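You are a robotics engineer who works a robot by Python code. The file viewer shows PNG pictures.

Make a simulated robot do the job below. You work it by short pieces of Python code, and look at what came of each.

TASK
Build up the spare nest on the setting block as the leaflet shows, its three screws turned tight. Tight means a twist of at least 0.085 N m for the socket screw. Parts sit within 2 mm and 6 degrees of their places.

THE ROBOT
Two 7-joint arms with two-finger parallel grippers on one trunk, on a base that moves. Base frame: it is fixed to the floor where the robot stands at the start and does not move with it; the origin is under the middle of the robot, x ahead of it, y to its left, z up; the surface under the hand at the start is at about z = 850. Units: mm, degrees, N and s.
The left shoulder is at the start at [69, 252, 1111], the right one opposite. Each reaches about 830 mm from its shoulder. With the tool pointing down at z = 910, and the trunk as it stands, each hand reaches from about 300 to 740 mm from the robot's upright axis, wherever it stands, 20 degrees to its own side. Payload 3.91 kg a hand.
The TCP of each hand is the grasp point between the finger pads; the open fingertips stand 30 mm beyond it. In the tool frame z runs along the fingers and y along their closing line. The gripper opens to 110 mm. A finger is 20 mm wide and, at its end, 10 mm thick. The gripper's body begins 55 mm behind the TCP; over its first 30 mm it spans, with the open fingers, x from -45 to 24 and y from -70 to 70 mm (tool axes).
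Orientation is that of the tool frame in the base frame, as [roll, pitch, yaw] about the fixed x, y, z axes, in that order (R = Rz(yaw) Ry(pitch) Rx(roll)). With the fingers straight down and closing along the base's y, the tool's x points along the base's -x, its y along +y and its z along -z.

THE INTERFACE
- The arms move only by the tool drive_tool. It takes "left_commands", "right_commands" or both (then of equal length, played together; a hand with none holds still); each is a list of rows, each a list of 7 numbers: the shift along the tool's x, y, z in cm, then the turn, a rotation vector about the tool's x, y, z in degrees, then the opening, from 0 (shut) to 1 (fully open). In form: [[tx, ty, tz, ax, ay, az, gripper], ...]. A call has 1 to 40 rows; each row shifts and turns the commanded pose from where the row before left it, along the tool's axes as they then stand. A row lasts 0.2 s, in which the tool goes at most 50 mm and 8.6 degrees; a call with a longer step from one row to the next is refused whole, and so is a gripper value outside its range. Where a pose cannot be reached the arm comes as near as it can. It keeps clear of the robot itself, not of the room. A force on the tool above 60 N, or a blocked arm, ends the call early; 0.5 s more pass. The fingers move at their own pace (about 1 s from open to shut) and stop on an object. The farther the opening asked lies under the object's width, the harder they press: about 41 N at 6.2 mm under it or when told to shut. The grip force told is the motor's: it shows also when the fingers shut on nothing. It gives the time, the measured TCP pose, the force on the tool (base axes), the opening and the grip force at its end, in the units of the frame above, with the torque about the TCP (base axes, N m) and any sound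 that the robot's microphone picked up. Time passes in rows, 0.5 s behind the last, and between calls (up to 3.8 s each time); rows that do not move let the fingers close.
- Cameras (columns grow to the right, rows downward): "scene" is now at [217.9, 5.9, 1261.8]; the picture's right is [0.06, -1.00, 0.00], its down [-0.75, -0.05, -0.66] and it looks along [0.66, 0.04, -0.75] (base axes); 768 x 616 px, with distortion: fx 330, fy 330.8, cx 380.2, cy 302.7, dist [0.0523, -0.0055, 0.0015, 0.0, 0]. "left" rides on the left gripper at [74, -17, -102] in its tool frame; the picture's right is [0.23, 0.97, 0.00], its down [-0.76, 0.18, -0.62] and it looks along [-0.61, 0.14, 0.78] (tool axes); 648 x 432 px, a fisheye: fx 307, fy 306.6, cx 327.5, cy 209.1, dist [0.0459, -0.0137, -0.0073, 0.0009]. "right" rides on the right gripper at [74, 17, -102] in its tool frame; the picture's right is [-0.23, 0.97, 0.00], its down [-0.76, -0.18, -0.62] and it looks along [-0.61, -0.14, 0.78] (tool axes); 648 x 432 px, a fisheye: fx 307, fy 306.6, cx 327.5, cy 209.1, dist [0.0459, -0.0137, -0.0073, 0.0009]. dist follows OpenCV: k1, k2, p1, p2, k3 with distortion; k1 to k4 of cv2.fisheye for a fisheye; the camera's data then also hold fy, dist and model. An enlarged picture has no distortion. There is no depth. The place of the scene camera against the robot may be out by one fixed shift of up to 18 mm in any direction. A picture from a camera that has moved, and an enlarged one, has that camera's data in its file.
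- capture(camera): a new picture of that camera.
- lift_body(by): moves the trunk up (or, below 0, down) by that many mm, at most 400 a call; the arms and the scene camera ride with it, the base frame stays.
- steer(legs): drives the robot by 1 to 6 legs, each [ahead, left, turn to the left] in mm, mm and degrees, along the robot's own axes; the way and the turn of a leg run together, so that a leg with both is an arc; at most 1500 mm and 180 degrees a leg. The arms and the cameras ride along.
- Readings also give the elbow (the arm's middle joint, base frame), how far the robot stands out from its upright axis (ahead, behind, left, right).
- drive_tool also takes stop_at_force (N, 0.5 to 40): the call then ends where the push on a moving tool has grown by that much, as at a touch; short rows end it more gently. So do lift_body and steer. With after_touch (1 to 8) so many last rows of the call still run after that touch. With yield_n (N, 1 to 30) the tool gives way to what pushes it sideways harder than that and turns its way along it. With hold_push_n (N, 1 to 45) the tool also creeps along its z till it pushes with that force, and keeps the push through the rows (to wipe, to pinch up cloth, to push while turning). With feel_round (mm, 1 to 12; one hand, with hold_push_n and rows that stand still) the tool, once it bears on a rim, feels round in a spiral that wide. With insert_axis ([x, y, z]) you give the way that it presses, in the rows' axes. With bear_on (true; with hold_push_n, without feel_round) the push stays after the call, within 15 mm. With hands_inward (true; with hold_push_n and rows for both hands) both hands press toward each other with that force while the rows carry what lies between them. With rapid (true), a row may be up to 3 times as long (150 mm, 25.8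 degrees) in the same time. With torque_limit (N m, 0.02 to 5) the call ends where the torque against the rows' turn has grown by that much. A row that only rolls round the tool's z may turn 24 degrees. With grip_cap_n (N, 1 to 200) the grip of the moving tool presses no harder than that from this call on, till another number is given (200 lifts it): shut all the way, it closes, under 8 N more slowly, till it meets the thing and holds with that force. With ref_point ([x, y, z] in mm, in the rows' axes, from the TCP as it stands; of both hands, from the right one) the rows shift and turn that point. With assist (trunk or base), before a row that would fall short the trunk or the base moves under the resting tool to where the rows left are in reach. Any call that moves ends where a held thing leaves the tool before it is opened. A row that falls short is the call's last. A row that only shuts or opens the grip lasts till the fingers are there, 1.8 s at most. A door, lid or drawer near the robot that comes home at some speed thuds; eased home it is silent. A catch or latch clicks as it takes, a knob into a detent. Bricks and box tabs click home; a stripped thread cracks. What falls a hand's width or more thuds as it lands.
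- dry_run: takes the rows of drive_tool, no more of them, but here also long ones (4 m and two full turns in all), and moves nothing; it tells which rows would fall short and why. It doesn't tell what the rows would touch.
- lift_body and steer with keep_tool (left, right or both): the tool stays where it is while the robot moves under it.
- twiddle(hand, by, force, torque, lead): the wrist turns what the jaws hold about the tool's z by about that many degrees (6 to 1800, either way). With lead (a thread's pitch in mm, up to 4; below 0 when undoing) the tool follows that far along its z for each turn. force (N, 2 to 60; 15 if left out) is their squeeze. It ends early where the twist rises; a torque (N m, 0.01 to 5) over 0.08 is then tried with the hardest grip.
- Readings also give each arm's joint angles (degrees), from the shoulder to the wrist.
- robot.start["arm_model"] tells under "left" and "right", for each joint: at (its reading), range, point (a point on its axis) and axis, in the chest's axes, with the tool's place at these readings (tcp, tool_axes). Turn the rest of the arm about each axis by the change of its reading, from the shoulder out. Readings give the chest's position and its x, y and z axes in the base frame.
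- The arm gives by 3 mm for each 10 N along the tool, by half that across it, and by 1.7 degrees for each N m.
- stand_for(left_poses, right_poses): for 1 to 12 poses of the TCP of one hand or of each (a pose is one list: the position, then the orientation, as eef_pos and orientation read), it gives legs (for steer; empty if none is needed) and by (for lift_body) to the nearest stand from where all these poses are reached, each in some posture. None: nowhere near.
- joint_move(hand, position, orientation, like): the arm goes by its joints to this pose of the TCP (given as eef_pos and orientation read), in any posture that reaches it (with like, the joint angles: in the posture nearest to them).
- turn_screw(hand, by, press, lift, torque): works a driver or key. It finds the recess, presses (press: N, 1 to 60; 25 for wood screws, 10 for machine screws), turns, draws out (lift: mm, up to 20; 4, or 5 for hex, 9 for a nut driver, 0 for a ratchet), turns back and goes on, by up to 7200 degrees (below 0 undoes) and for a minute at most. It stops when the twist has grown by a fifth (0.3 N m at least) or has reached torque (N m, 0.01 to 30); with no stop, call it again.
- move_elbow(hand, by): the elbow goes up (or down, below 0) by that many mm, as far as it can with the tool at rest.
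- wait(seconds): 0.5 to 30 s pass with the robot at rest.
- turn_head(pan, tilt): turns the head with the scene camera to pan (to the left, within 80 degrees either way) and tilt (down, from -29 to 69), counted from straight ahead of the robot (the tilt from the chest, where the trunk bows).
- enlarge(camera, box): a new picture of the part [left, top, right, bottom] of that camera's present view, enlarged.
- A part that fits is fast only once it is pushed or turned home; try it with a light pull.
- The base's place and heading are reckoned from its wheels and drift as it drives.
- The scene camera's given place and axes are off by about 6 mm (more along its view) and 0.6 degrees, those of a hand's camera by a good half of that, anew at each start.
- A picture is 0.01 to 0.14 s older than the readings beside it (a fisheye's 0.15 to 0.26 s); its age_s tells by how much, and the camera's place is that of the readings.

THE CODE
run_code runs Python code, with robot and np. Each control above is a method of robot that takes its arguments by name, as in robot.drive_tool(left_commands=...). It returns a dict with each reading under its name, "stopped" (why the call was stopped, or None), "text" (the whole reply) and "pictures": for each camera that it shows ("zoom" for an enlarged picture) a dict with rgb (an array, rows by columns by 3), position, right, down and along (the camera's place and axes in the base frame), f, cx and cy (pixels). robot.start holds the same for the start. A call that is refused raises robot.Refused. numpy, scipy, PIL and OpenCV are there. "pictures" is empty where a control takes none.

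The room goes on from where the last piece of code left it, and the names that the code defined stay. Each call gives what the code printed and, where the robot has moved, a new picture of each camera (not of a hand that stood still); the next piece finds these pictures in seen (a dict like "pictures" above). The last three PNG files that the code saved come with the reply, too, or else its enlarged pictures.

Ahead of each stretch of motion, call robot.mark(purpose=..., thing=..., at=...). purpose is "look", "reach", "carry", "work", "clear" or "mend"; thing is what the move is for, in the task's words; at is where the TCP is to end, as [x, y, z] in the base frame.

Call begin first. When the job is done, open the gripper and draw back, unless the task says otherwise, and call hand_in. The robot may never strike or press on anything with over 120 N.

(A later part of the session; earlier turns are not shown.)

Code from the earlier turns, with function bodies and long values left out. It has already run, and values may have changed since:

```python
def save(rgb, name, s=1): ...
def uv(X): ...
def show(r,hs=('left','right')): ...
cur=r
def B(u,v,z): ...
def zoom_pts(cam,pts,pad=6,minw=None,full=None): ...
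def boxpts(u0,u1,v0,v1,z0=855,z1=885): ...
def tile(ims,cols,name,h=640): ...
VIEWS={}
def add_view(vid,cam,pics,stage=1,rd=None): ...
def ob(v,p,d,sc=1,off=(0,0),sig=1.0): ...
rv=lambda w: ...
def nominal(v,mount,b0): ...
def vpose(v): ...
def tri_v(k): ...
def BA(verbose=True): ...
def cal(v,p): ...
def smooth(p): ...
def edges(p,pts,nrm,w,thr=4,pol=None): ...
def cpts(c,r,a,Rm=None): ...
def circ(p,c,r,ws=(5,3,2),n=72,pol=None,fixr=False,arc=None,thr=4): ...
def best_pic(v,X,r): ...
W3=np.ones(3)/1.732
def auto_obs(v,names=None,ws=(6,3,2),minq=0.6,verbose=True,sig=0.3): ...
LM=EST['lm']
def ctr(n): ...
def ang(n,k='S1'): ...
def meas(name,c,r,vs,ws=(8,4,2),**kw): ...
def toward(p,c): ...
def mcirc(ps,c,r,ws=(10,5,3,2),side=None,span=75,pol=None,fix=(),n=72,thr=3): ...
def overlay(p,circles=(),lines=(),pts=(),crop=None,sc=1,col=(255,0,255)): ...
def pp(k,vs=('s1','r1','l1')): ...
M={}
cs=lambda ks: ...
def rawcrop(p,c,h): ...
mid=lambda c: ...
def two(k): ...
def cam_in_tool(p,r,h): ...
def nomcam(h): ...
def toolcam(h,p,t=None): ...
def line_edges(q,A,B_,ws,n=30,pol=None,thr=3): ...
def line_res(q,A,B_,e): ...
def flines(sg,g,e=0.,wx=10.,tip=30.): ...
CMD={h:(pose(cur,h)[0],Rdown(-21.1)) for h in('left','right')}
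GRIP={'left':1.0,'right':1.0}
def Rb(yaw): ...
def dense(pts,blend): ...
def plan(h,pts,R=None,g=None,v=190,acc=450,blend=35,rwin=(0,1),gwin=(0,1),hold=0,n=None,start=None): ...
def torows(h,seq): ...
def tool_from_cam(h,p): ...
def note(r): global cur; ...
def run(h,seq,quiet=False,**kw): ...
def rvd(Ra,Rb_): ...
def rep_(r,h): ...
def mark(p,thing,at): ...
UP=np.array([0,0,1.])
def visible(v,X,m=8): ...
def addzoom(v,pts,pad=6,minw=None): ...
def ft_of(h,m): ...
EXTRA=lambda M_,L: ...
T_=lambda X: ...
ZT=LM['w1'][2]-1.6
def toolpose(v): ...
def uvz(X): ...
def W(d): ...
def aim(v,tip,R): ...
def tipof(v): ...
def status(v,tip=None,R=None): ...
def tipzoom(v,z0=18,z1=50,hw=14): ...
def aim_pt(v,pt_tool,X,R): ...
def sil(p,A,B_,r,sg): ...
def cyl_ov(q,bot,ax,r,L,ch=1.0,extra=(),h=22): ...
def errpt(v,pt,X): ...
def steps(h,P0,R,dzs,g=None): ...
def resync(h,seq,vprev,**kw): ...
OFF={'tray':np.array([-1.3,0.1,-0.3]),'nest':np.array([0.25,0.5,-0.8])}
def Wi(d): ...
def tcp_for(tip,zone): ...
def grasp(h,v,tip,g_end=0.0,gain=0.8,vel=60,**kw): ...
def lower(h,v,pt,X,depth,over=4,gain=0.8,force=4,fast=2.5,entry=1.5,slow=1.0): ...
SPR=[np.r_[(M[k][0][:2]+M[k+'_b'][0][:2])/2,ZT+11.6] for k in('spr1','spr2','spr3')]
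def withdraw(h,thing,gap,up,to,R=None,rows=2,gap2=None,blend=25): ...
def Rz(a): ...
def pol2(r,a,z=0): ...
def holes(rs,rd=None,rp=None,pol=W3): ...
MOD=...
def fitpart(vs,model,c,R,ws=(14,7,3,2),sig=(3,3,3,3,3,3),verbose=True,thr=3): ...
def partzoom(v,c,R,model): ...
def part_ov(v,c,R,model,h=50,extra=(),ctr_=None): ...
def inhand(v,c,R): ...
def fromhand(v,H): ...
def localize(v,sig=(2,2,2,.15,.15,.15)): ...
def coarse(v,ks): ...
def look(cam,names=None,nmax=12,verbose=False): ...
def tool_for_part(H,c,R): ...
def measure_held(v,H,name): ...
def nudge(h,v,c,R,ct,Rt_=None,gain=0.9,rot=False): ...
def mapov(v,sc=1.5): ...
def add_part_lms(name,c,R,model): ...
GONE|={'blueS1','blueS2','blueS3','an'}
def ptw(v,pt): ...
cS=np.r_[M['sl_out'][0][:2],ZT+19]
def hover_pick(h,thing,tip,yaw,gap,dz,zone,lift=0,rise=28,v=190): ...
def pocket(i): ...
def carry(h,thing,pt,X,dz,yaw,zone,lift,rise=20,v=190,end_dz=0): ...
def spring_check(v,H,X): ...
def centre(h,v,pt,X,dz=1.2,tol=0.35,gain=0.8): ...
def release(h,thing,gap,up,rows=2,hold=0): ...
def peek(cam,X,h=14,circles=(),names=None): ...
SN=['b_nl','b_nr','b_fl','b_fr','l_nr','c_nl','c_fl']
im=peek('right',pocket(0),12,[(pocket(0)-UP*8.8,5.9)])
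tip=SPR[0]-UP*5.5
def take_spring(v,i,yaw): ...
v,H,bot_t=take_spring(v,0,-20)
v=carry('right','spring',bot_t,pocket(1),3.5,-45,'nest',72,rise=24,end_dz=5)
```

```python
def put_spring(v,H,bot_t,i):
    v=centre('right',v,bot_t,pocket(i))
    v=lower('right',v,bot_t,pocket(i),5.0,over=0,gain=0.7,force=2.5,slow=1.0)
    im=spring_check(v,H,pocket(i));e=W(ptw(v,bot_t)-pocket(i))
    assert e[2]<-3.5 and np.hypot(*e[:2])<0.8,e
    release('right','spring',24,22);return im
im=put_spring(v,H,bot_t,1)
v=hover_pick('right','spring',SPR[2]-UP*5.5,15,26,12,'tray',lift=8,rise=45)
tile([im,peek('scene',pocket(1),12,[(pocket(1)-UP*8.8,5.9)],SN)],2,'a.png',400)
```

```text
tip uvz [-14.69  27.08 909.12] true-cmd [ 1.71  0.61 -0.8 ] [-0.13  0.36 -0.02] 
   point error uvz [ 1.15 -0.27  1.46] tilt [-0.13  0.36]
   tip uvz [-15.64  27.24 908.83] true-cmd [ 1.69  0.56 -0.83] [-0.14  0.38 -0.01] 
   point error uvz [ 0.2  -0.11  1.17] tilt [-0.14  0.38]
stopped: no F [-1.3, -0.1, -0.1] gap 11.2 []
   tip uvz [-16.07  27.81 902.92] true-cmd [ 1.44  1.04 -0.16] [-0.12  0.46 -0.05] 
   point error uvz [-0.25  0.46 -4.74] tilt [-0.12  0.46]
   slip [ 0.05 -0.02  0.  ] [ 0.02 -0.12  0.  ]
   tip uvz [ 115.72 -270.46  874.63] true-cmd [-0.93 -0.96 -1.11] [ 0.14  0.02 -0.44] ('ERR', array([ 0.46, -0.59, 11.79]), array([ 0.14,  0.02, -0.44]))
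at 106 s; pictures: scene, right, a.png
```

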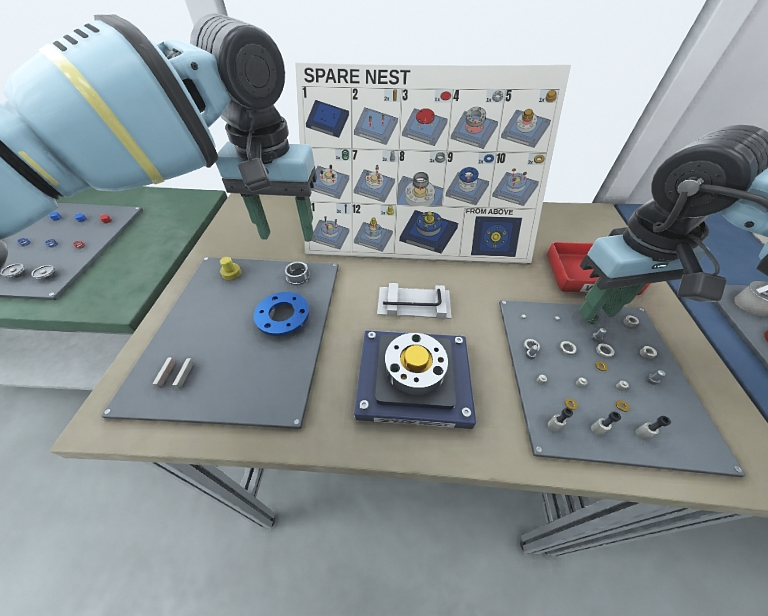

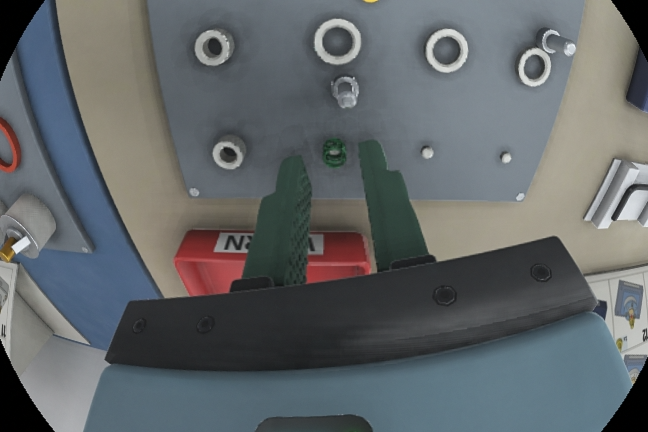

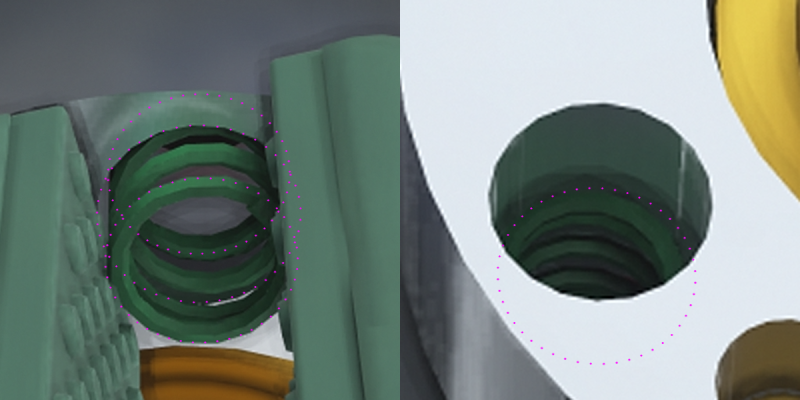

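```python
v,H,bot_t=take_spring(v,2,15)
OFF['nest']=np.array([0.6,0.4,-1.0])
v=carry('right','spring',bot_t,pocket(2),3.0,45,'nest',72,rise=22,end_dz=5)
save(spring_check(v,H,pocket(2)),'a.png',0.8)
```

```text
fit uvz [ 115.16 -269.92  868.34] tilt(u,v) [-0. -0.] yaw 21.7 inl 0.66
t 108.2 stopped None
  right [598.9, -220.7, 894.3] [179.9, 0.2, 172.8] F [0.5, 0.1, 0.5] T [-0.01, 0.01, -0.01] gap 10.4 gf 18.2 q [118.5, 48.4, -94.3, 89.7, -90.2, 85.4, -152.6]
   left_mean force [0.03, 0.05, -0.01]
   right_mean force [-0.25, 0.03, 0.0]
   read-cmd [-2.6   0.73  0.35] [ 0.08 -0.21 -0.5 ]
   tip uvz [ 113.66 -269.61  863.32] true-cmd [-2.57 -0.52 -0.63] [ 0.07  0.03 -0.55] ('ERR', array([-1.54,  0.29,  0.48]), array([ 0.07,  0.03, -0.55]))
[-1.42 -0.66 24.98]
   tip uvz [-17.91 -27.05 911.55] true-cmd [-0.75  0.97 -0.54] [-0.09 -0.02 -0.4 ] 
   point error uvz [-1.33  0.5   3.46] tilt [-0.09 -0.02]
   slip [ 0.04  0.34 -0.  ] [ 0.2  -0.32  0.  ]
at 111 s; pictures: scene, right, a.png
```

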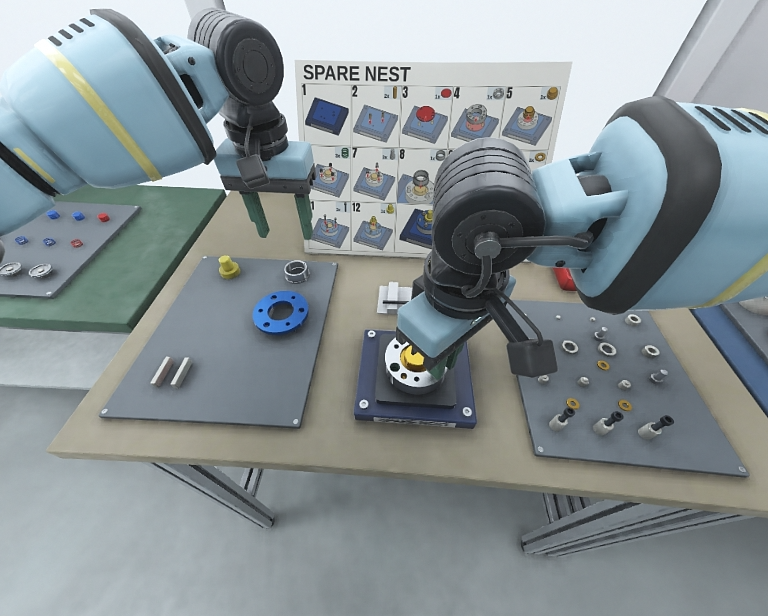

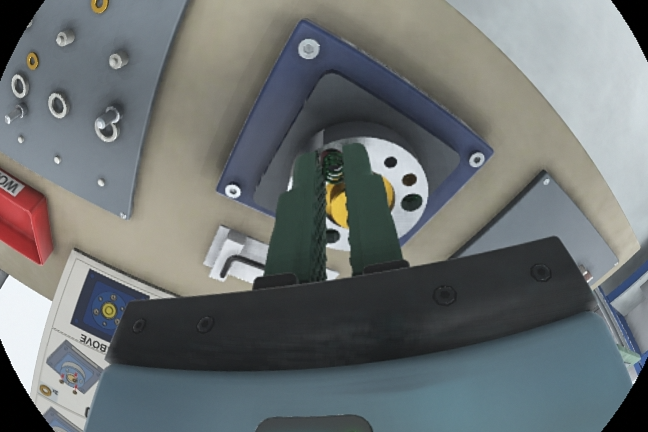

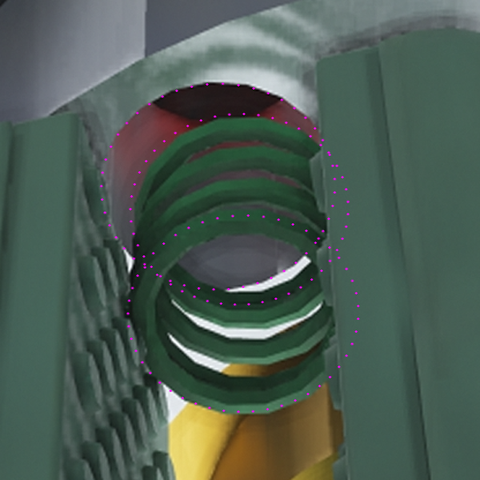

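```python
bot_t=bot_t+[-0.1,0.3,0]
im=put_spring(v,H,bot_t,2)
PIN=[np.r_[M[k+'_h'][0][:2],ZT+22.5] for k in('pin1','pin2','pin3')]
v=hover_pick('right','pin',PIN[0]-UP*9,20,26,16,'tray',lift=8,rise=35)
MOD['pin']=[(np.array([0,0,-1.5]),3.95,-W3,(180,85)),(np.array([0,0,-16.1]),6.12,-W3,(0,100))]
p=tipzoom(v,28,66);c,_=fitpart([v],MOD['pin'],PIN[0],np.eye(3),sig=(2,2,.01,.01,.01,.01),ws=(7,3,2));print(W(c-PIN[0]))
tile([im,peek('scene',pocket(2),12,[(pocket(2)-UP*8.8,5.9)],SN),overlay(p,[(c+it[0],it[1]) for it in MOD['pin']]+[(c-UP*22.5,6.2)],crop=(c-UP*10,14))],3,'a.png',450)
```

```text
tip uvz [-15.98 -27.92 908.56] true-cmd [ 0.02  0.66 -1.26] [ 0.05 -0.   -0.4 ] 
   point error uvz [ 0.46 -0.06  0.48] tilt [ 0.05 -0.  ]
stopped: no F [-0.3, 0.3, 0.2] gap 10.4 []
   tip uvz [-15.85 -28.15 904.48] true-cmd [0.44 0.38 0.13] [ 0.05 -0.06 -0.41] 
   point error uvz [ 0.6 -0.3 -3.6] tilt [ 0.05 -0.06]
   slip [-0.    0.26 -0.  ] [ 0.11 -0.15  0.  ]
   tip uvz [  44.76 -164.95  886.88] true-cmd [-0.7  -0.38 -0.26] [-0.03  0.25 -0.42] ('ERR', array([ 0.57, -0.09, 16.64]), array([-0.03,  0.25, -0.42]))
   fit uvz [  44.44 -165.05  879.24] tilt(u,v) [-0.  0.] yaw 21.7 inl 0.43
[ 0.25 -0.19  0.  ]
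at 117 s; pictures: scene, right, a.png
```

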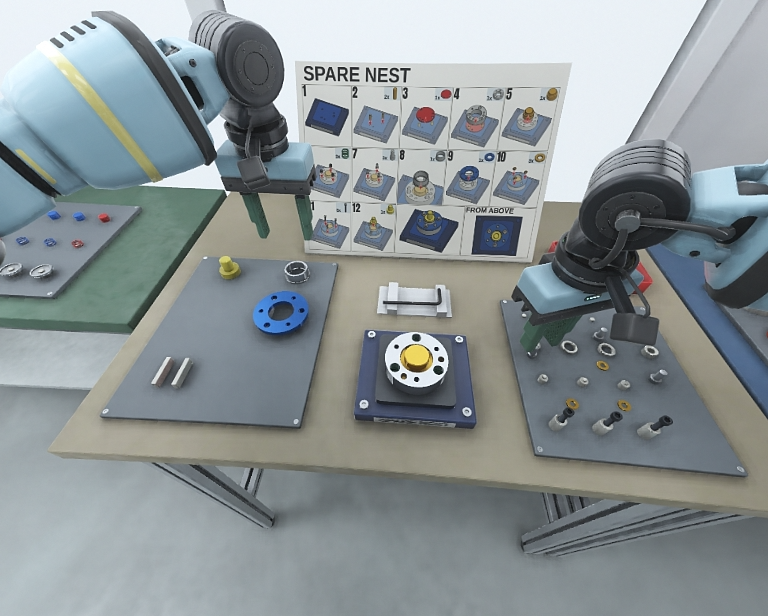

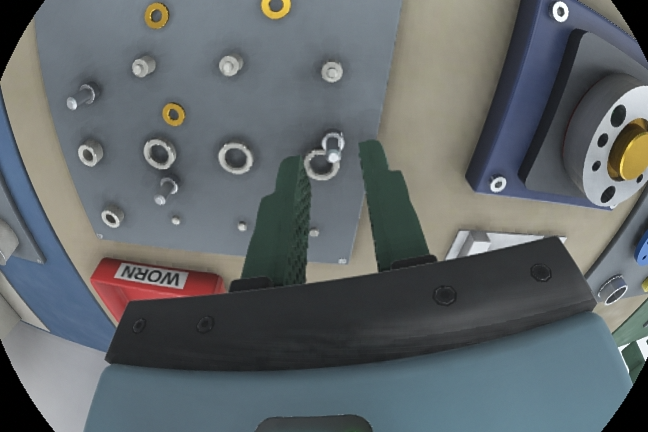

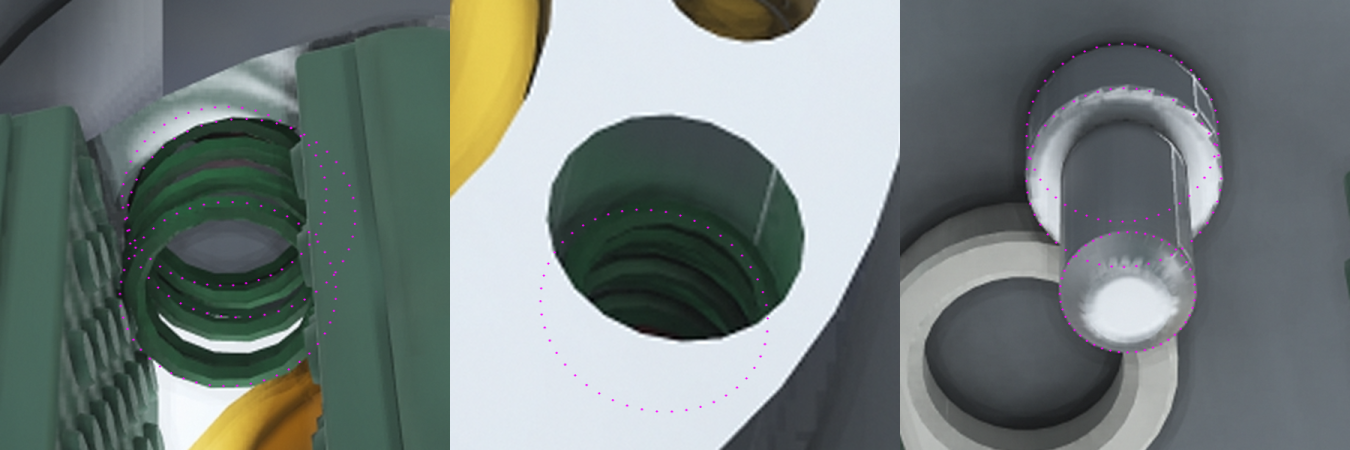

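```python
def take_pin(v,c,yaw):
    tip=c-UP*9
    v=grasp('right',v,tip,grip_cap_n=25);status(v,tip,Rb(yaw))
    assert 5.5<cur['right_finger_gap']<8.5
    H=inhand(v,c,np.eye(3));print(H[0]);H=(H[0]*[1,0,1]+[0,-0.05,0],H[1]);return v,H,H[0]+np.array([0,0,22.5])
def pin_check(v,H,X):
    c,R_=fromhand(v,H);p=tipzoom(v,18,52)
    return overlay(p,[(c+R_@it[0],it[1],R_) for it in MOD['pin']]+[(X,6.5),(c-R_[:,2]*22.1,6.2)],crop=(c-UP*14,13))
v,H,bot_t=take_pin(v,c,20)
OFF['nest']=np.array([0.0,0.7,-0.6])
v=carry('right','pin',bot_t,pocket(2),3.5,45,'nest',70,rise=20,end_dz=8)
save(pin_check(v,H,pocket(2)),'a.png')
```

```text
t 119.2 stopped None
  right [572.1, -99.1, 900.9] [180.0, -0.1, 178.1] F [0.1, 0.0, -0.2] T [0.04, -0.01, -0.03] gap 6.6 gf 32.5 q [120.3, 43.2, -94.9, 107.1, -90.2, 85.9, -135.3]
   left_mean force [0.2, -0.12, 0.14]
   right_mean force [0.18, -0.12, 0.31]
   read-cmd [-2.16 -0.98  0.4 ] [ 0.   0.1 -0.2]
   tip uvz [  44.89 -164.82  870.07] true-cmd [-0.33 -0.17 -0.43] [-0.03  0.21 -0.34] ('ERR', array([ 0.45,  0.23, -0.17]), array([-0.03,  0.21, -0.34]))
[ 0.53 -0.05 20.83]
   tip uvz [-14.88 -26.5  918.75] true-cmd [ 0.36  0.51 -0.19] [-0.17  0.15 -0.37] 
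   point error uvz [ 0.24 -0.31  3.92] tilt [-0.17  0.15]
at 122 s; pictures: scene, right, a.png
```

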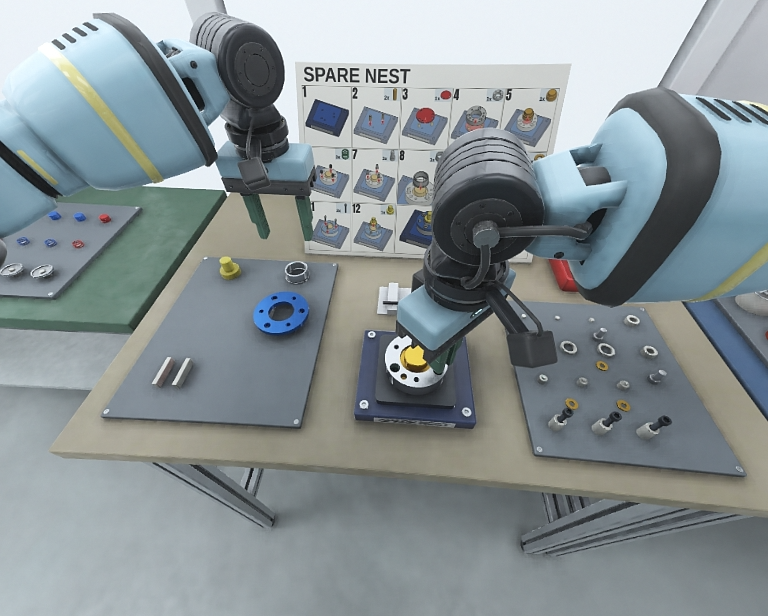

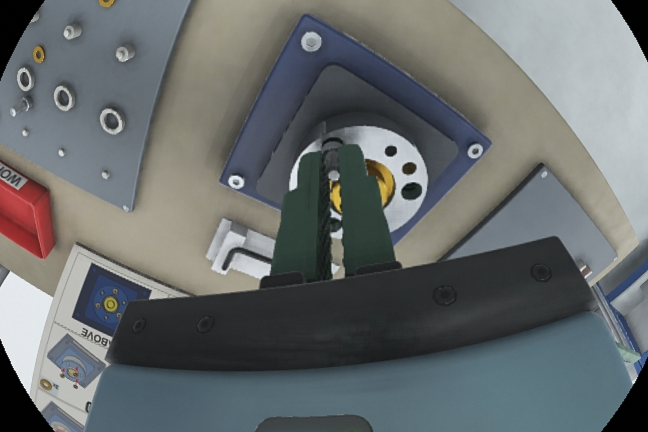

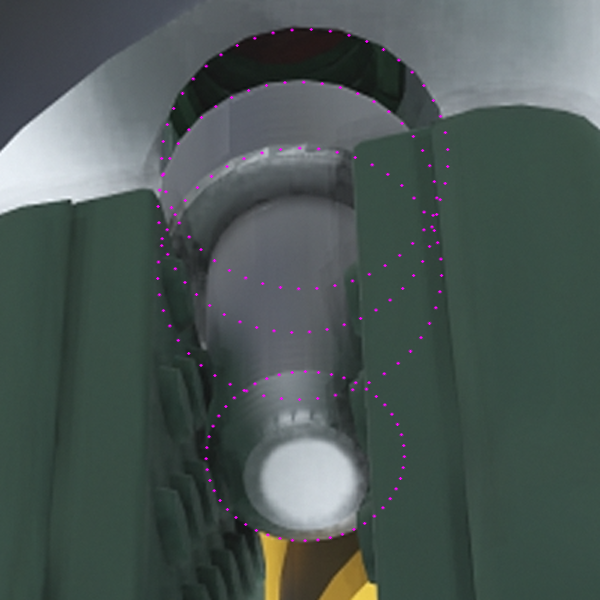

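```python
def put_pin(v,H,bot_t,i):
    v=centre('right',v,bot_t,pocket(i),tol=0.3,gain=0.7,dz=1.4)
    v=lower('right',v,bot_t,pocket(i),8.3,over=0,gain=0.6,force=2.5,slow=1.0,fast=2)
    return v,pin_check(v,H,pocket(i))
v,im=put_pin(v,H,bot_t,2);save(im,'a.png',0.8)
```

```text
tip uvz [-14.77 -26.32 916.31] true-cmd [ 0.68  0.4  -0.11] [-0.02  0.24 -0.37] 
   point error uvz [ 0.33 -0.09  1.47] tilt [-0.02  0.24]
stopped: stopped in row 6 (right hand): the force F [0.0, 0.5, 0.5] gap 6.5 []
   tip uvz [-14.98 -25.78 913.08] true-cmd [ 0.62  0.85 -0.11] [ 0.03  0.16 -0.38] 
   point error uvz [ 0.14  0.45 -1.76] tilt [0.03 0.16]
at 124 s; pictures: scene, right, a.png
```

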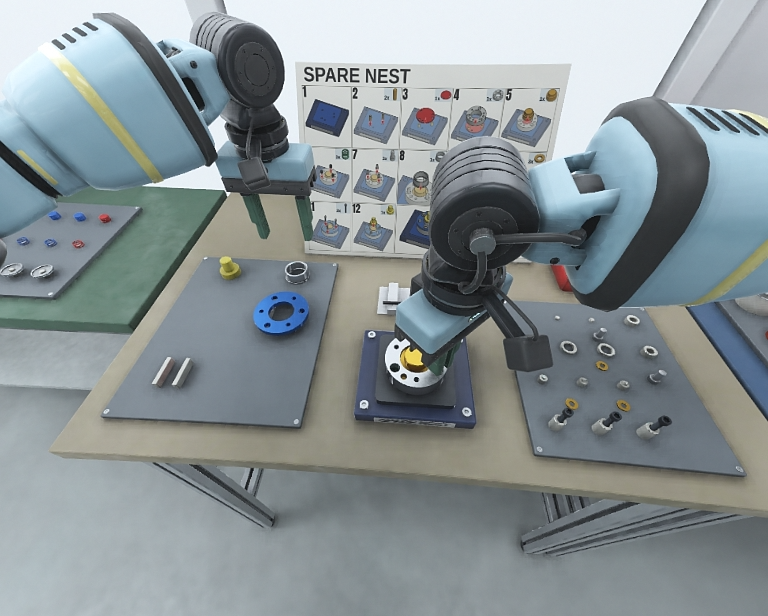

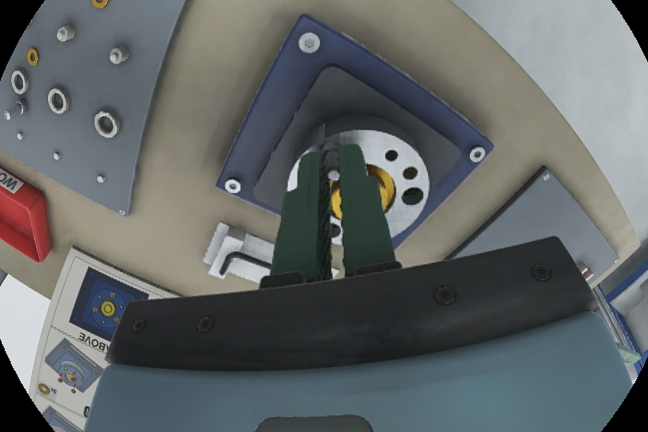

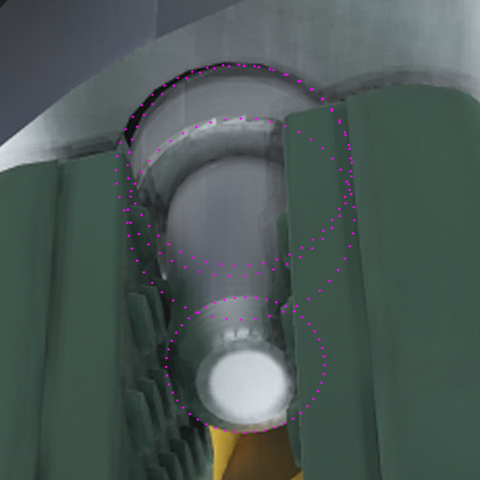

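```python
def cont(h,v,pt,X,depth,force=3,gain=0.7,step=1.3,over=0):
    d=np.array(X)-ptw(v,pt);Pc,Rc=CMD[h];P=Pc+np.r_[d[:2]*gain,0];rem=depth-d[2]+over
    n=max(int(np.ceil(rem/step)),1);seq=steps(h,P,Rc,[rem/n]*n)
    r=robot.drive_tool(**{h+'_commands':torows(h,seq+[seq[-1]])},stop_at_force=force);note(r)
    print('stopped:',(r['stopped'] or 'no')[:40],'F',r[h+'_contact_force'],'gap',r[h+'_finger_gap'])
    if r['stopped']: v2=resync(h,seq,v)
    else: CMD[h]=(seq[-1][0].copy(),Rc);v2=look(h);status(v2)
    errpt(v2,pt,X);return v2
v=cont('right',v,bot_t,pocket(2),8.3)
save(pin_check(v,H,pocket(2)),'a.png',0.7)
```

```text
stopped: no F [-0.5, -0.3, -0.7] gap 6.5
   tip uvz [-14.91 -26.4  908.16] true-cmd [0.79 0.54 1.51] [ 0.05  0.17 -0.38] 
   point error uvz [ 0.2  -0.16 -6.68] tilt [0.05 0.17]
at 126 s; pictures: scene, right, a.png
```

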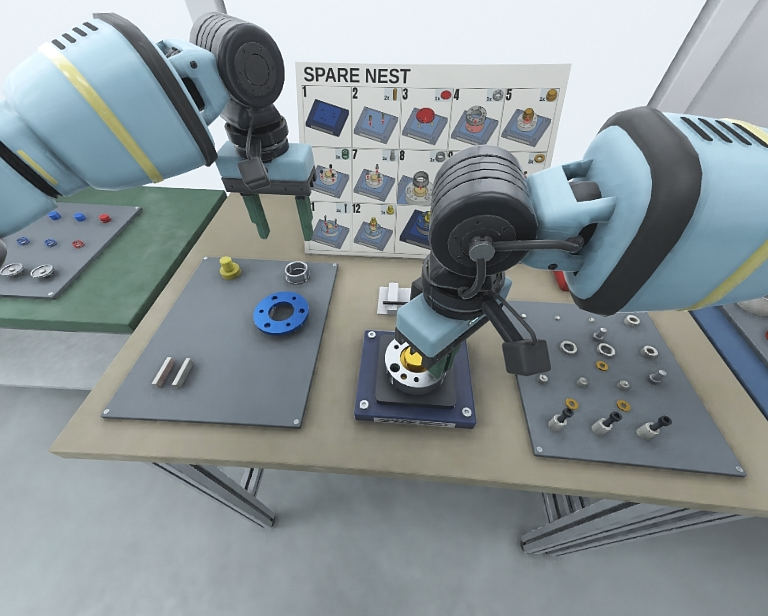

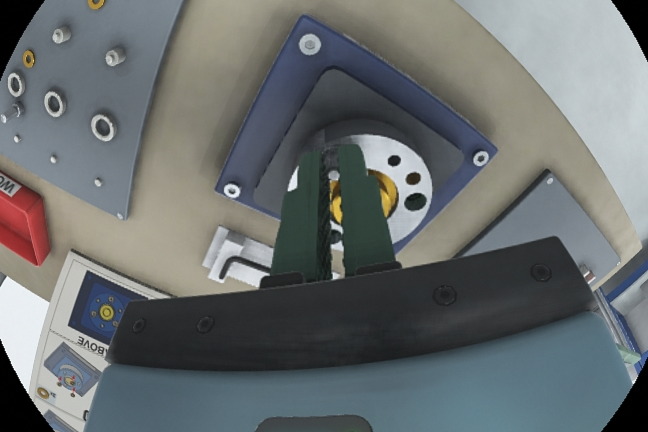

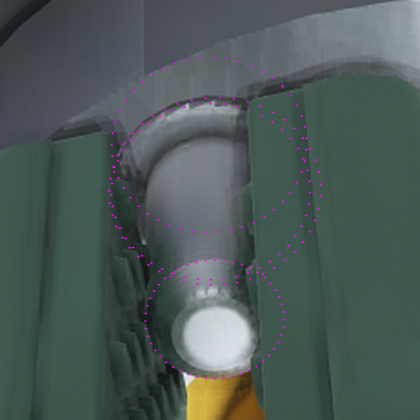

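```python
def rebase(h,v,dz):
    P=CMD[h][0].copy();P[2]=toolpose(v)[0][2]-dz;CMD[h]=(P,CMD[h][1]);VIEWS[v]['cmd']=(P.copy(),CMD[h][1].copy())
rebase('right',v,-0.3)
def pin_hover(i,yaw):
    v=hover_pick('right','pin',PIN[i]-UP*9,yaw,26,16,'tray',lift=8,rise=38)
    p=tipzoom(v,28,66);c,_=fitpart([v],MOD['pin'],PIN[i],np.eye(3),sig=(2,2,.01,.01,.01,.01),ws=(7,3,2));print(W(c-PIN[i]))
    return v,c,overlay(p,[(c+it[0],it[1]) for it in MOD['pin']]+[(c-UP*22.5,6.2)],crop=(c-UP*10,14))
def pin_peek(i): 
    X=pocket(i);return peek('scene',X+UP*6,14,[(X,6.5),(X+UP*(14.1-1.5),3.95)],SN)
release('right','pin',22,20);GONE.add('rn7')
OFF['tray']=np.array([-1.0,-0.5,-0.6])
v,c,im=pin_hover(1,10)
tile([pin_peek(2),im],2,'a.png',420)
```

```text
tip uvz [  80.5  -265.96  885.06] true-cmd [-2.19 -0.55 -1.79] [-0.12  0.07 -0.27] ('ERR', array([-1.23, -0.11, 14.81]), array([-0.12,  0.07, -0.27]))
   fit uvz [  81.75 -265.87  879.24] tilt(u,v) [-0.  0.] yaw 21.7 inl 0.56
[ 0.02 -0.02  0.  ]
at 130 s; pictures: scene, right, a.png
```

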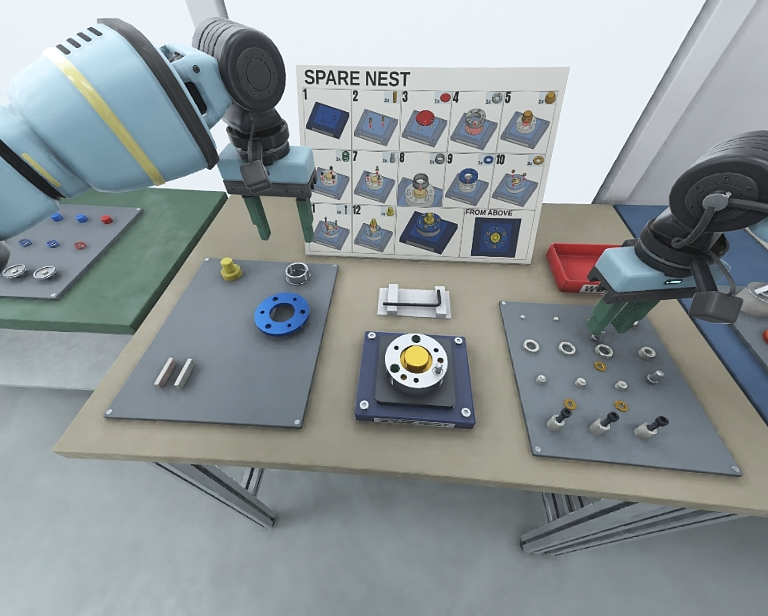

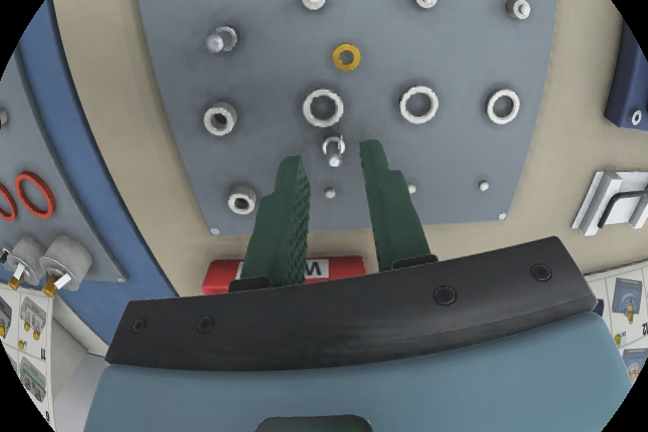

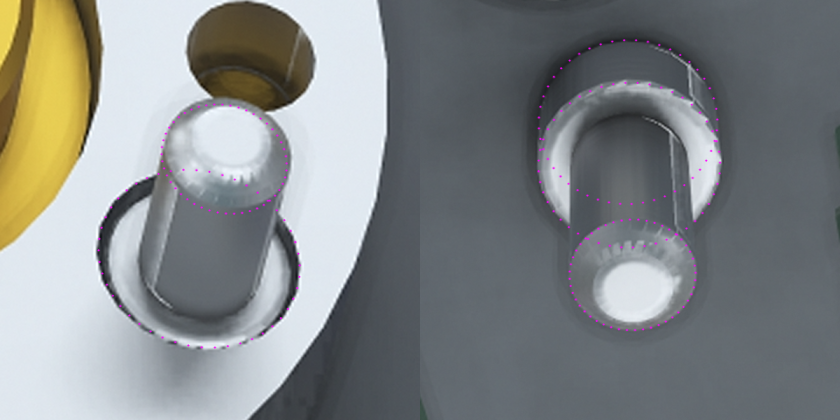

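```python
v,H,bot_t=take_pin(v,c,10)
OFF['nest']=np.array([0.6,0.2,-1.0])
v=carry('right','pin',bot_t,pocket(0),3.5,0,'nest',70,rise=20,end_dz=8)
im0=pin_check(v,H,pocket(0));save(im0,'a.png',0.8)
```

```text
t 132.0 stopped None
  right [569.6, -206.5, 901.1] [-179.9, -0.1, 168.2] F [-0.6, -0.5, 0.1] T [0.01, 0.03, 0.02] gap 6.6 gf 34.6 q [118.3, 52.2, -93.6, 98.1, -90.7, 86.3, -143.3]
   left_mean force [0.03, 0.17, 0.32]
   right_mean force [-0.28, 0.17, -0.05]
   read-cmd [-3.12 -0.67 -0.93] [-0.08  0.12 -0.1 ]
   tip uvz [  81.78 -265.96  870.46] true-cmd [-1.89 -0.66 -1.57] [-0.05  0.12 -0.25] ('ERR', array([ 0.03, -0.09,  0.21]), array([-0.05,  0.12, -0.25]))
[ 0.03  0.09 21.21]
   tip uvz [ 30.89  -0.52 917.69] true-cmd [ 0.59 -0.78 -2.  ] [ 0.01  0.04 -0.34] 
   point error uvz [-0.04 -0.97  2.5 ] tilt [0.01 0.04]
at 135 s; pictures: scene, right, a.png
```

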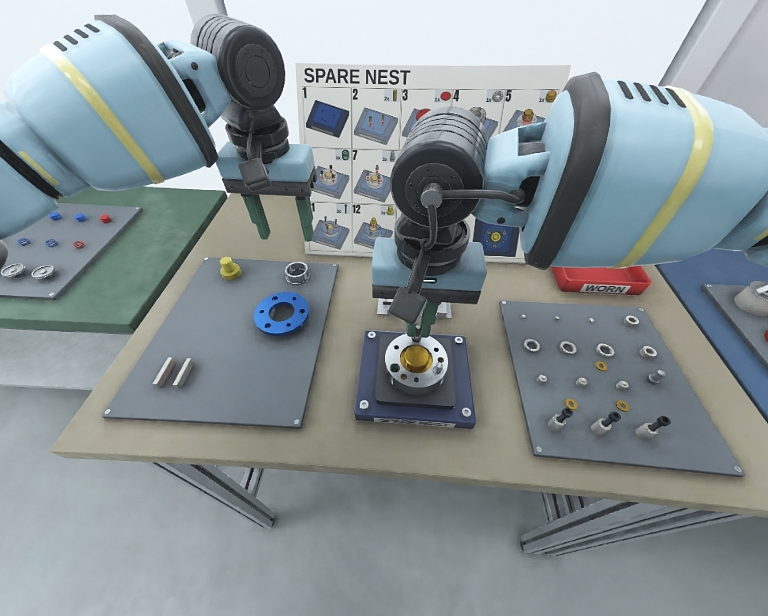

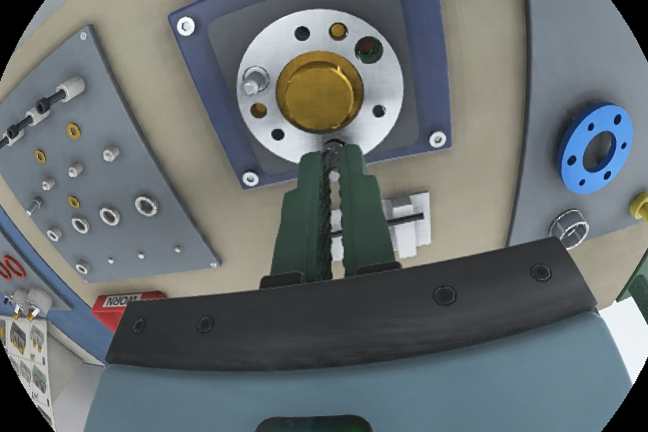

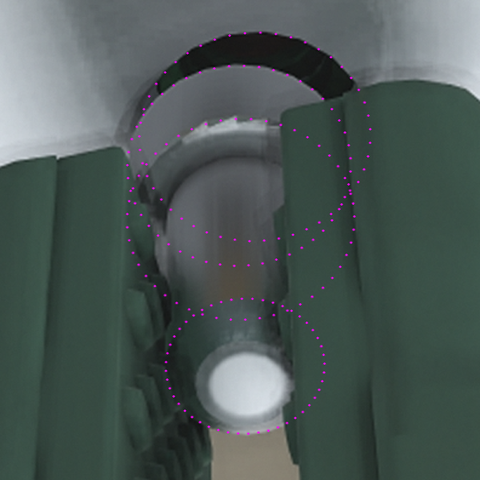

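```python
def put_pin(v,H,bot_t,i):
    v=centre('right',v,bot_t,pocket(i),tol=0.3,gain=0.7,dz=1.4)
    v=lower('right',v,bot_t,pocket(i),8.0,over=0,gain=0.6,force=4,slow=1.0,fast=2)
    e=W(ptw(v,bot_t)-pocket(i));im=pin_check(v,H,pocket(i));save(im,'a.png',0.7)
    assert e[2]<-6 and np.hypot(*e[:2])<0.8,e
    release('right','pin',22,20);GONE.add('rn%d'%(5+i));return im
im0=put_pin(v,H,bot_t,0)
OFF['tray']=np.array([-1.5,-0.5,-1.4])
v,c,im=pin_hover(2,-20)
tile([pin_peek(0),im],2,'a.png',420)
```

```text
tip uvz [ 31.     1.   916.52] true-cmd [ 0.69  0.02 -2.06] [ 0.08  0.06 -0.28] 
   point error uvz [0.07 0.56 1.34] tilt [0.08 0.06]
   tip uvz [ 30.95   1.04 916.6 ] true-cmd [ 0.69  0.45 -1.99] [ 0.08  0.06 -0.27] 
   point error uvz [0.02 0.6  1.41] tilt [0.08 0.06]
stopped: no F [0.0, -0.1, -0.6] gap 6.6 []
   tip uvz [ 31.04  -0.   908.65] true-cmd [ 0.78 -0.22 -0.52] [ 0.08  0.05 -0.27] 
   point error uvz [ 0.11 -0.44 -6.54] tilt [0.08 0.05]
   tip uvz [  16.82 -312.65  886.2 ] true-cmd [-3.19  0.27 -1.44] [-0.22 -0.05 -0.14] ('ERR', array([-1.67,  0.65, 15.96]), array([-0.22, -0.05, -0.14]))
   fit uvz [  18.52 -313.32  879.24] tilt(u,v) [-0.  0.] yaw 21.7 inl 0.57
[ 0.03 -0.02  0.  ]
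at 143 s; pictures: scene, right, a.png
```

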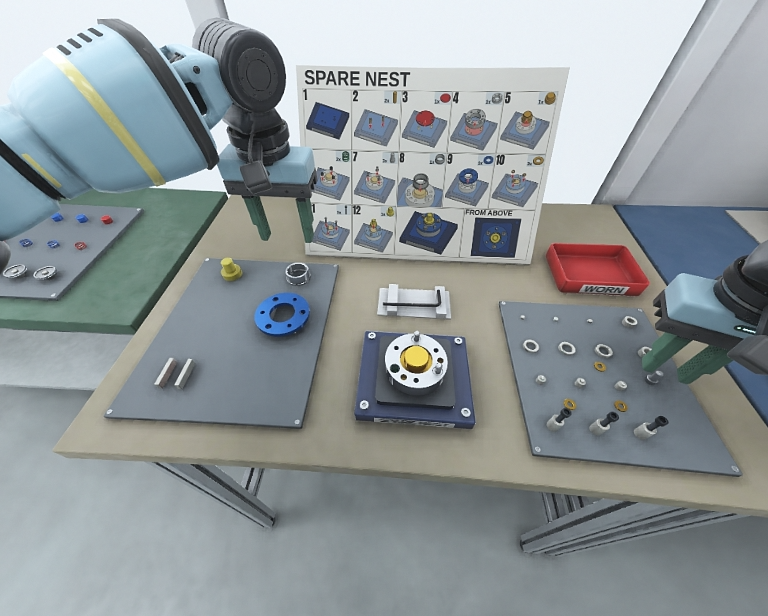

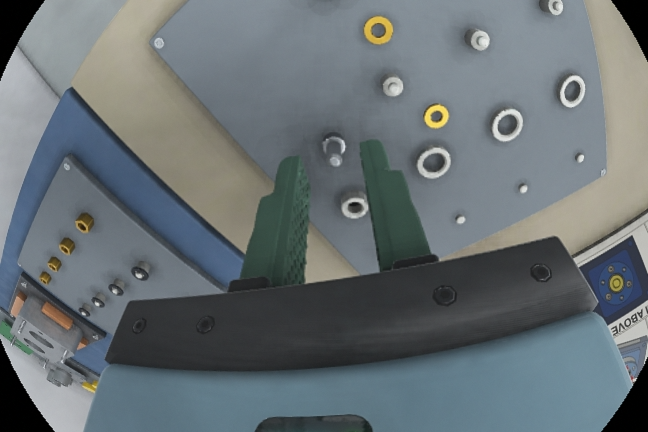

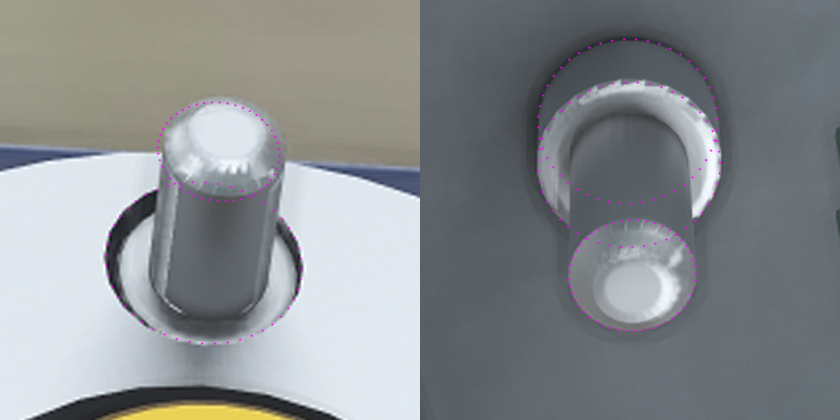

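```python
v,H,bot_t=take_pin(v,c,-20)
OFF['nest']=np.array([1.0,0.7,-1.9])
v=carry('right','pin',bot_t,pocket(1),3.5,-45,'nest',78,rise=30,end_dz=8)
save(pin_check(v,H,pocket(1)),'a.png',0.8)
```

```text
t 145.3 stopped None
  right [493.7, -228.0, 901.3] [-179.8, 0.2, 138.3] F [0.3, 0.1, -0.2] T [0.02, 0.01, -0.02] gap 6.4 gf 33.3 q [118.7, 65.8, -94.4, 111.8, -91.8, 86.1, -113.3]
   left_mean force [0.03, 0.08, 0.12]
   right_mean force [-0.15, -0.23, 0.2]
   read-cmd [-3.28 -0.58 -0.38] [-0.28 -0.02  0.  ]
   tip uvz [  18.39 -313.71  870.13] true-cmd [-2.99 -0.24 -1.55] [-0.24 -0.05 -0.13] ('ERR', array([-0.13, -0.39, -0.11]), array([-0.24, -0.05, -0.13]))
[-0.01  0.38 20.89]
   tip uvz [-15.85  27.07 918.57] true-cmd [ 0.95  0.64 -1.62] [ 0.05  0.17 -0.16] 
   point error uvz [-0.18 -0.02  3.78] tilt [0.05 0.17]
at 149 s; pictures: scene, right, a.png
```

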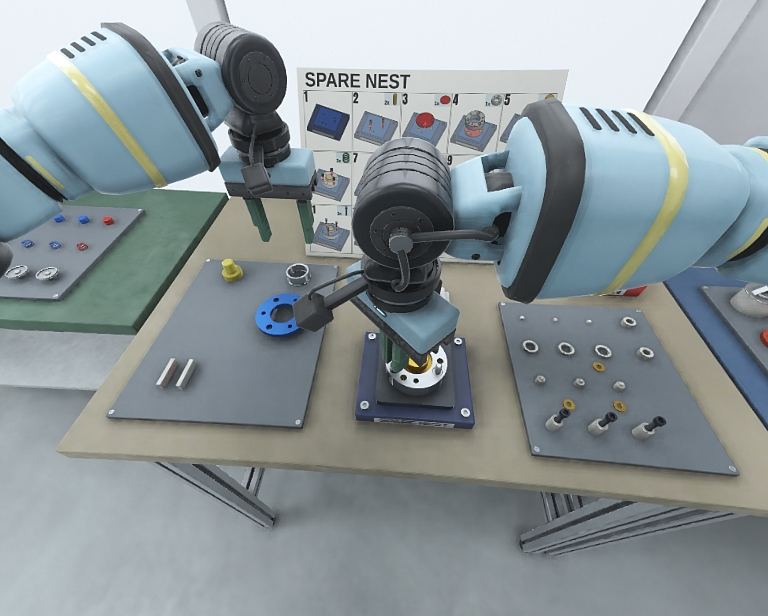

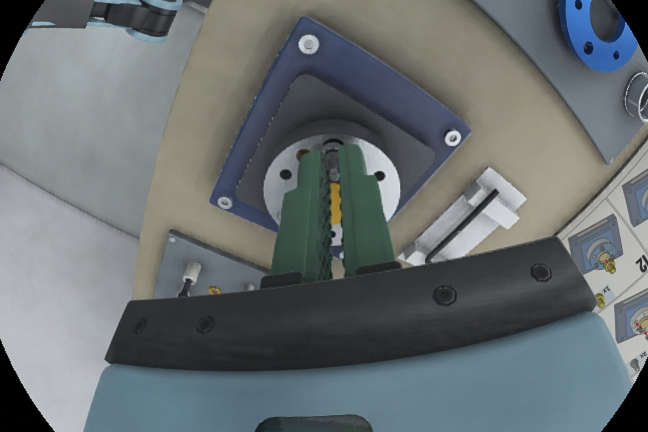

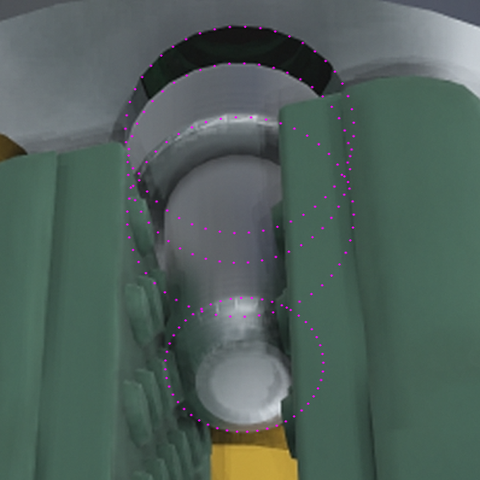

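```python
im0=put_pin(v,H,bot_t,1)
P=tcp_for(LM['w3']+UP*75,'tray');mark('clear','pin',P)
run('right',plan('right',[CMD['right'][0]+UP*12,P],Rb(0),26/110,blend=12),quiet=True)
MOD['sleeve']=[(np.array([0,0,-0.7]),19.12,-W3),(np.array([0,0,-1.0]),16.16,W3),(np.array([0,0,-15.7]),20.8,-W3,(0,80))]
OFF['ltray']=np.array([2.2,-0.6,0.0])
tip=cS-UP*7+Wi([3.5,0,0])
v=hover_pick('left','sleeve',tip,0,58,14,'ltray')
addzoom(v,cpts(cS-UP*8,26,np.arange(8)*np.pi/4))
cS,RS=fitpart([v],MOD['sleeve'],cS,np.eye(3),sig=(3,3,.01,.01,.01,.01),ws=(8,4,2))
tile([pin_peek(1),part_ov(v,cS,RS,MOD['sleeve'],h=27,ctr_=cS-UP*8,extra=[(cS-UP*19,20.8)])],2,'a.png',600)
```

```text
stopped: no F [1.2, -0.3, 0.3] gap 6.4 []
   tip uvz [-15.97  26.81 908.7 ] true-cmd [0.59 0.39 0.3 ] [ 0.02 -0.05 -0.15] 
   point error uvz [-0.26 -0.28 -6.08] tilt [ 0.02 -0.05]
l82 corr [ 3.56  0.54 -1.17 -0.05  0.09 -0.3 ] [('blue1', 0.0), ('blue3', 0.0), ('l_fl', 0.0)] WEAK FIX
   tip uvz [181.44 204.7  882.46] true-cmd [ 0.51 -1.99 -0.28] [-0.17  0.17 -0.27] ('ERR', array([-1.77, -1.48, 13.72]), array([-0.17,  0.17, -0.27]))
   fit uvz [180.03 205.14 875.74] tilt(u,v) [-0.  0.] yaw 21.7 inl 0.84
at 156 s; pictures: scene, right, left, a.png
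```

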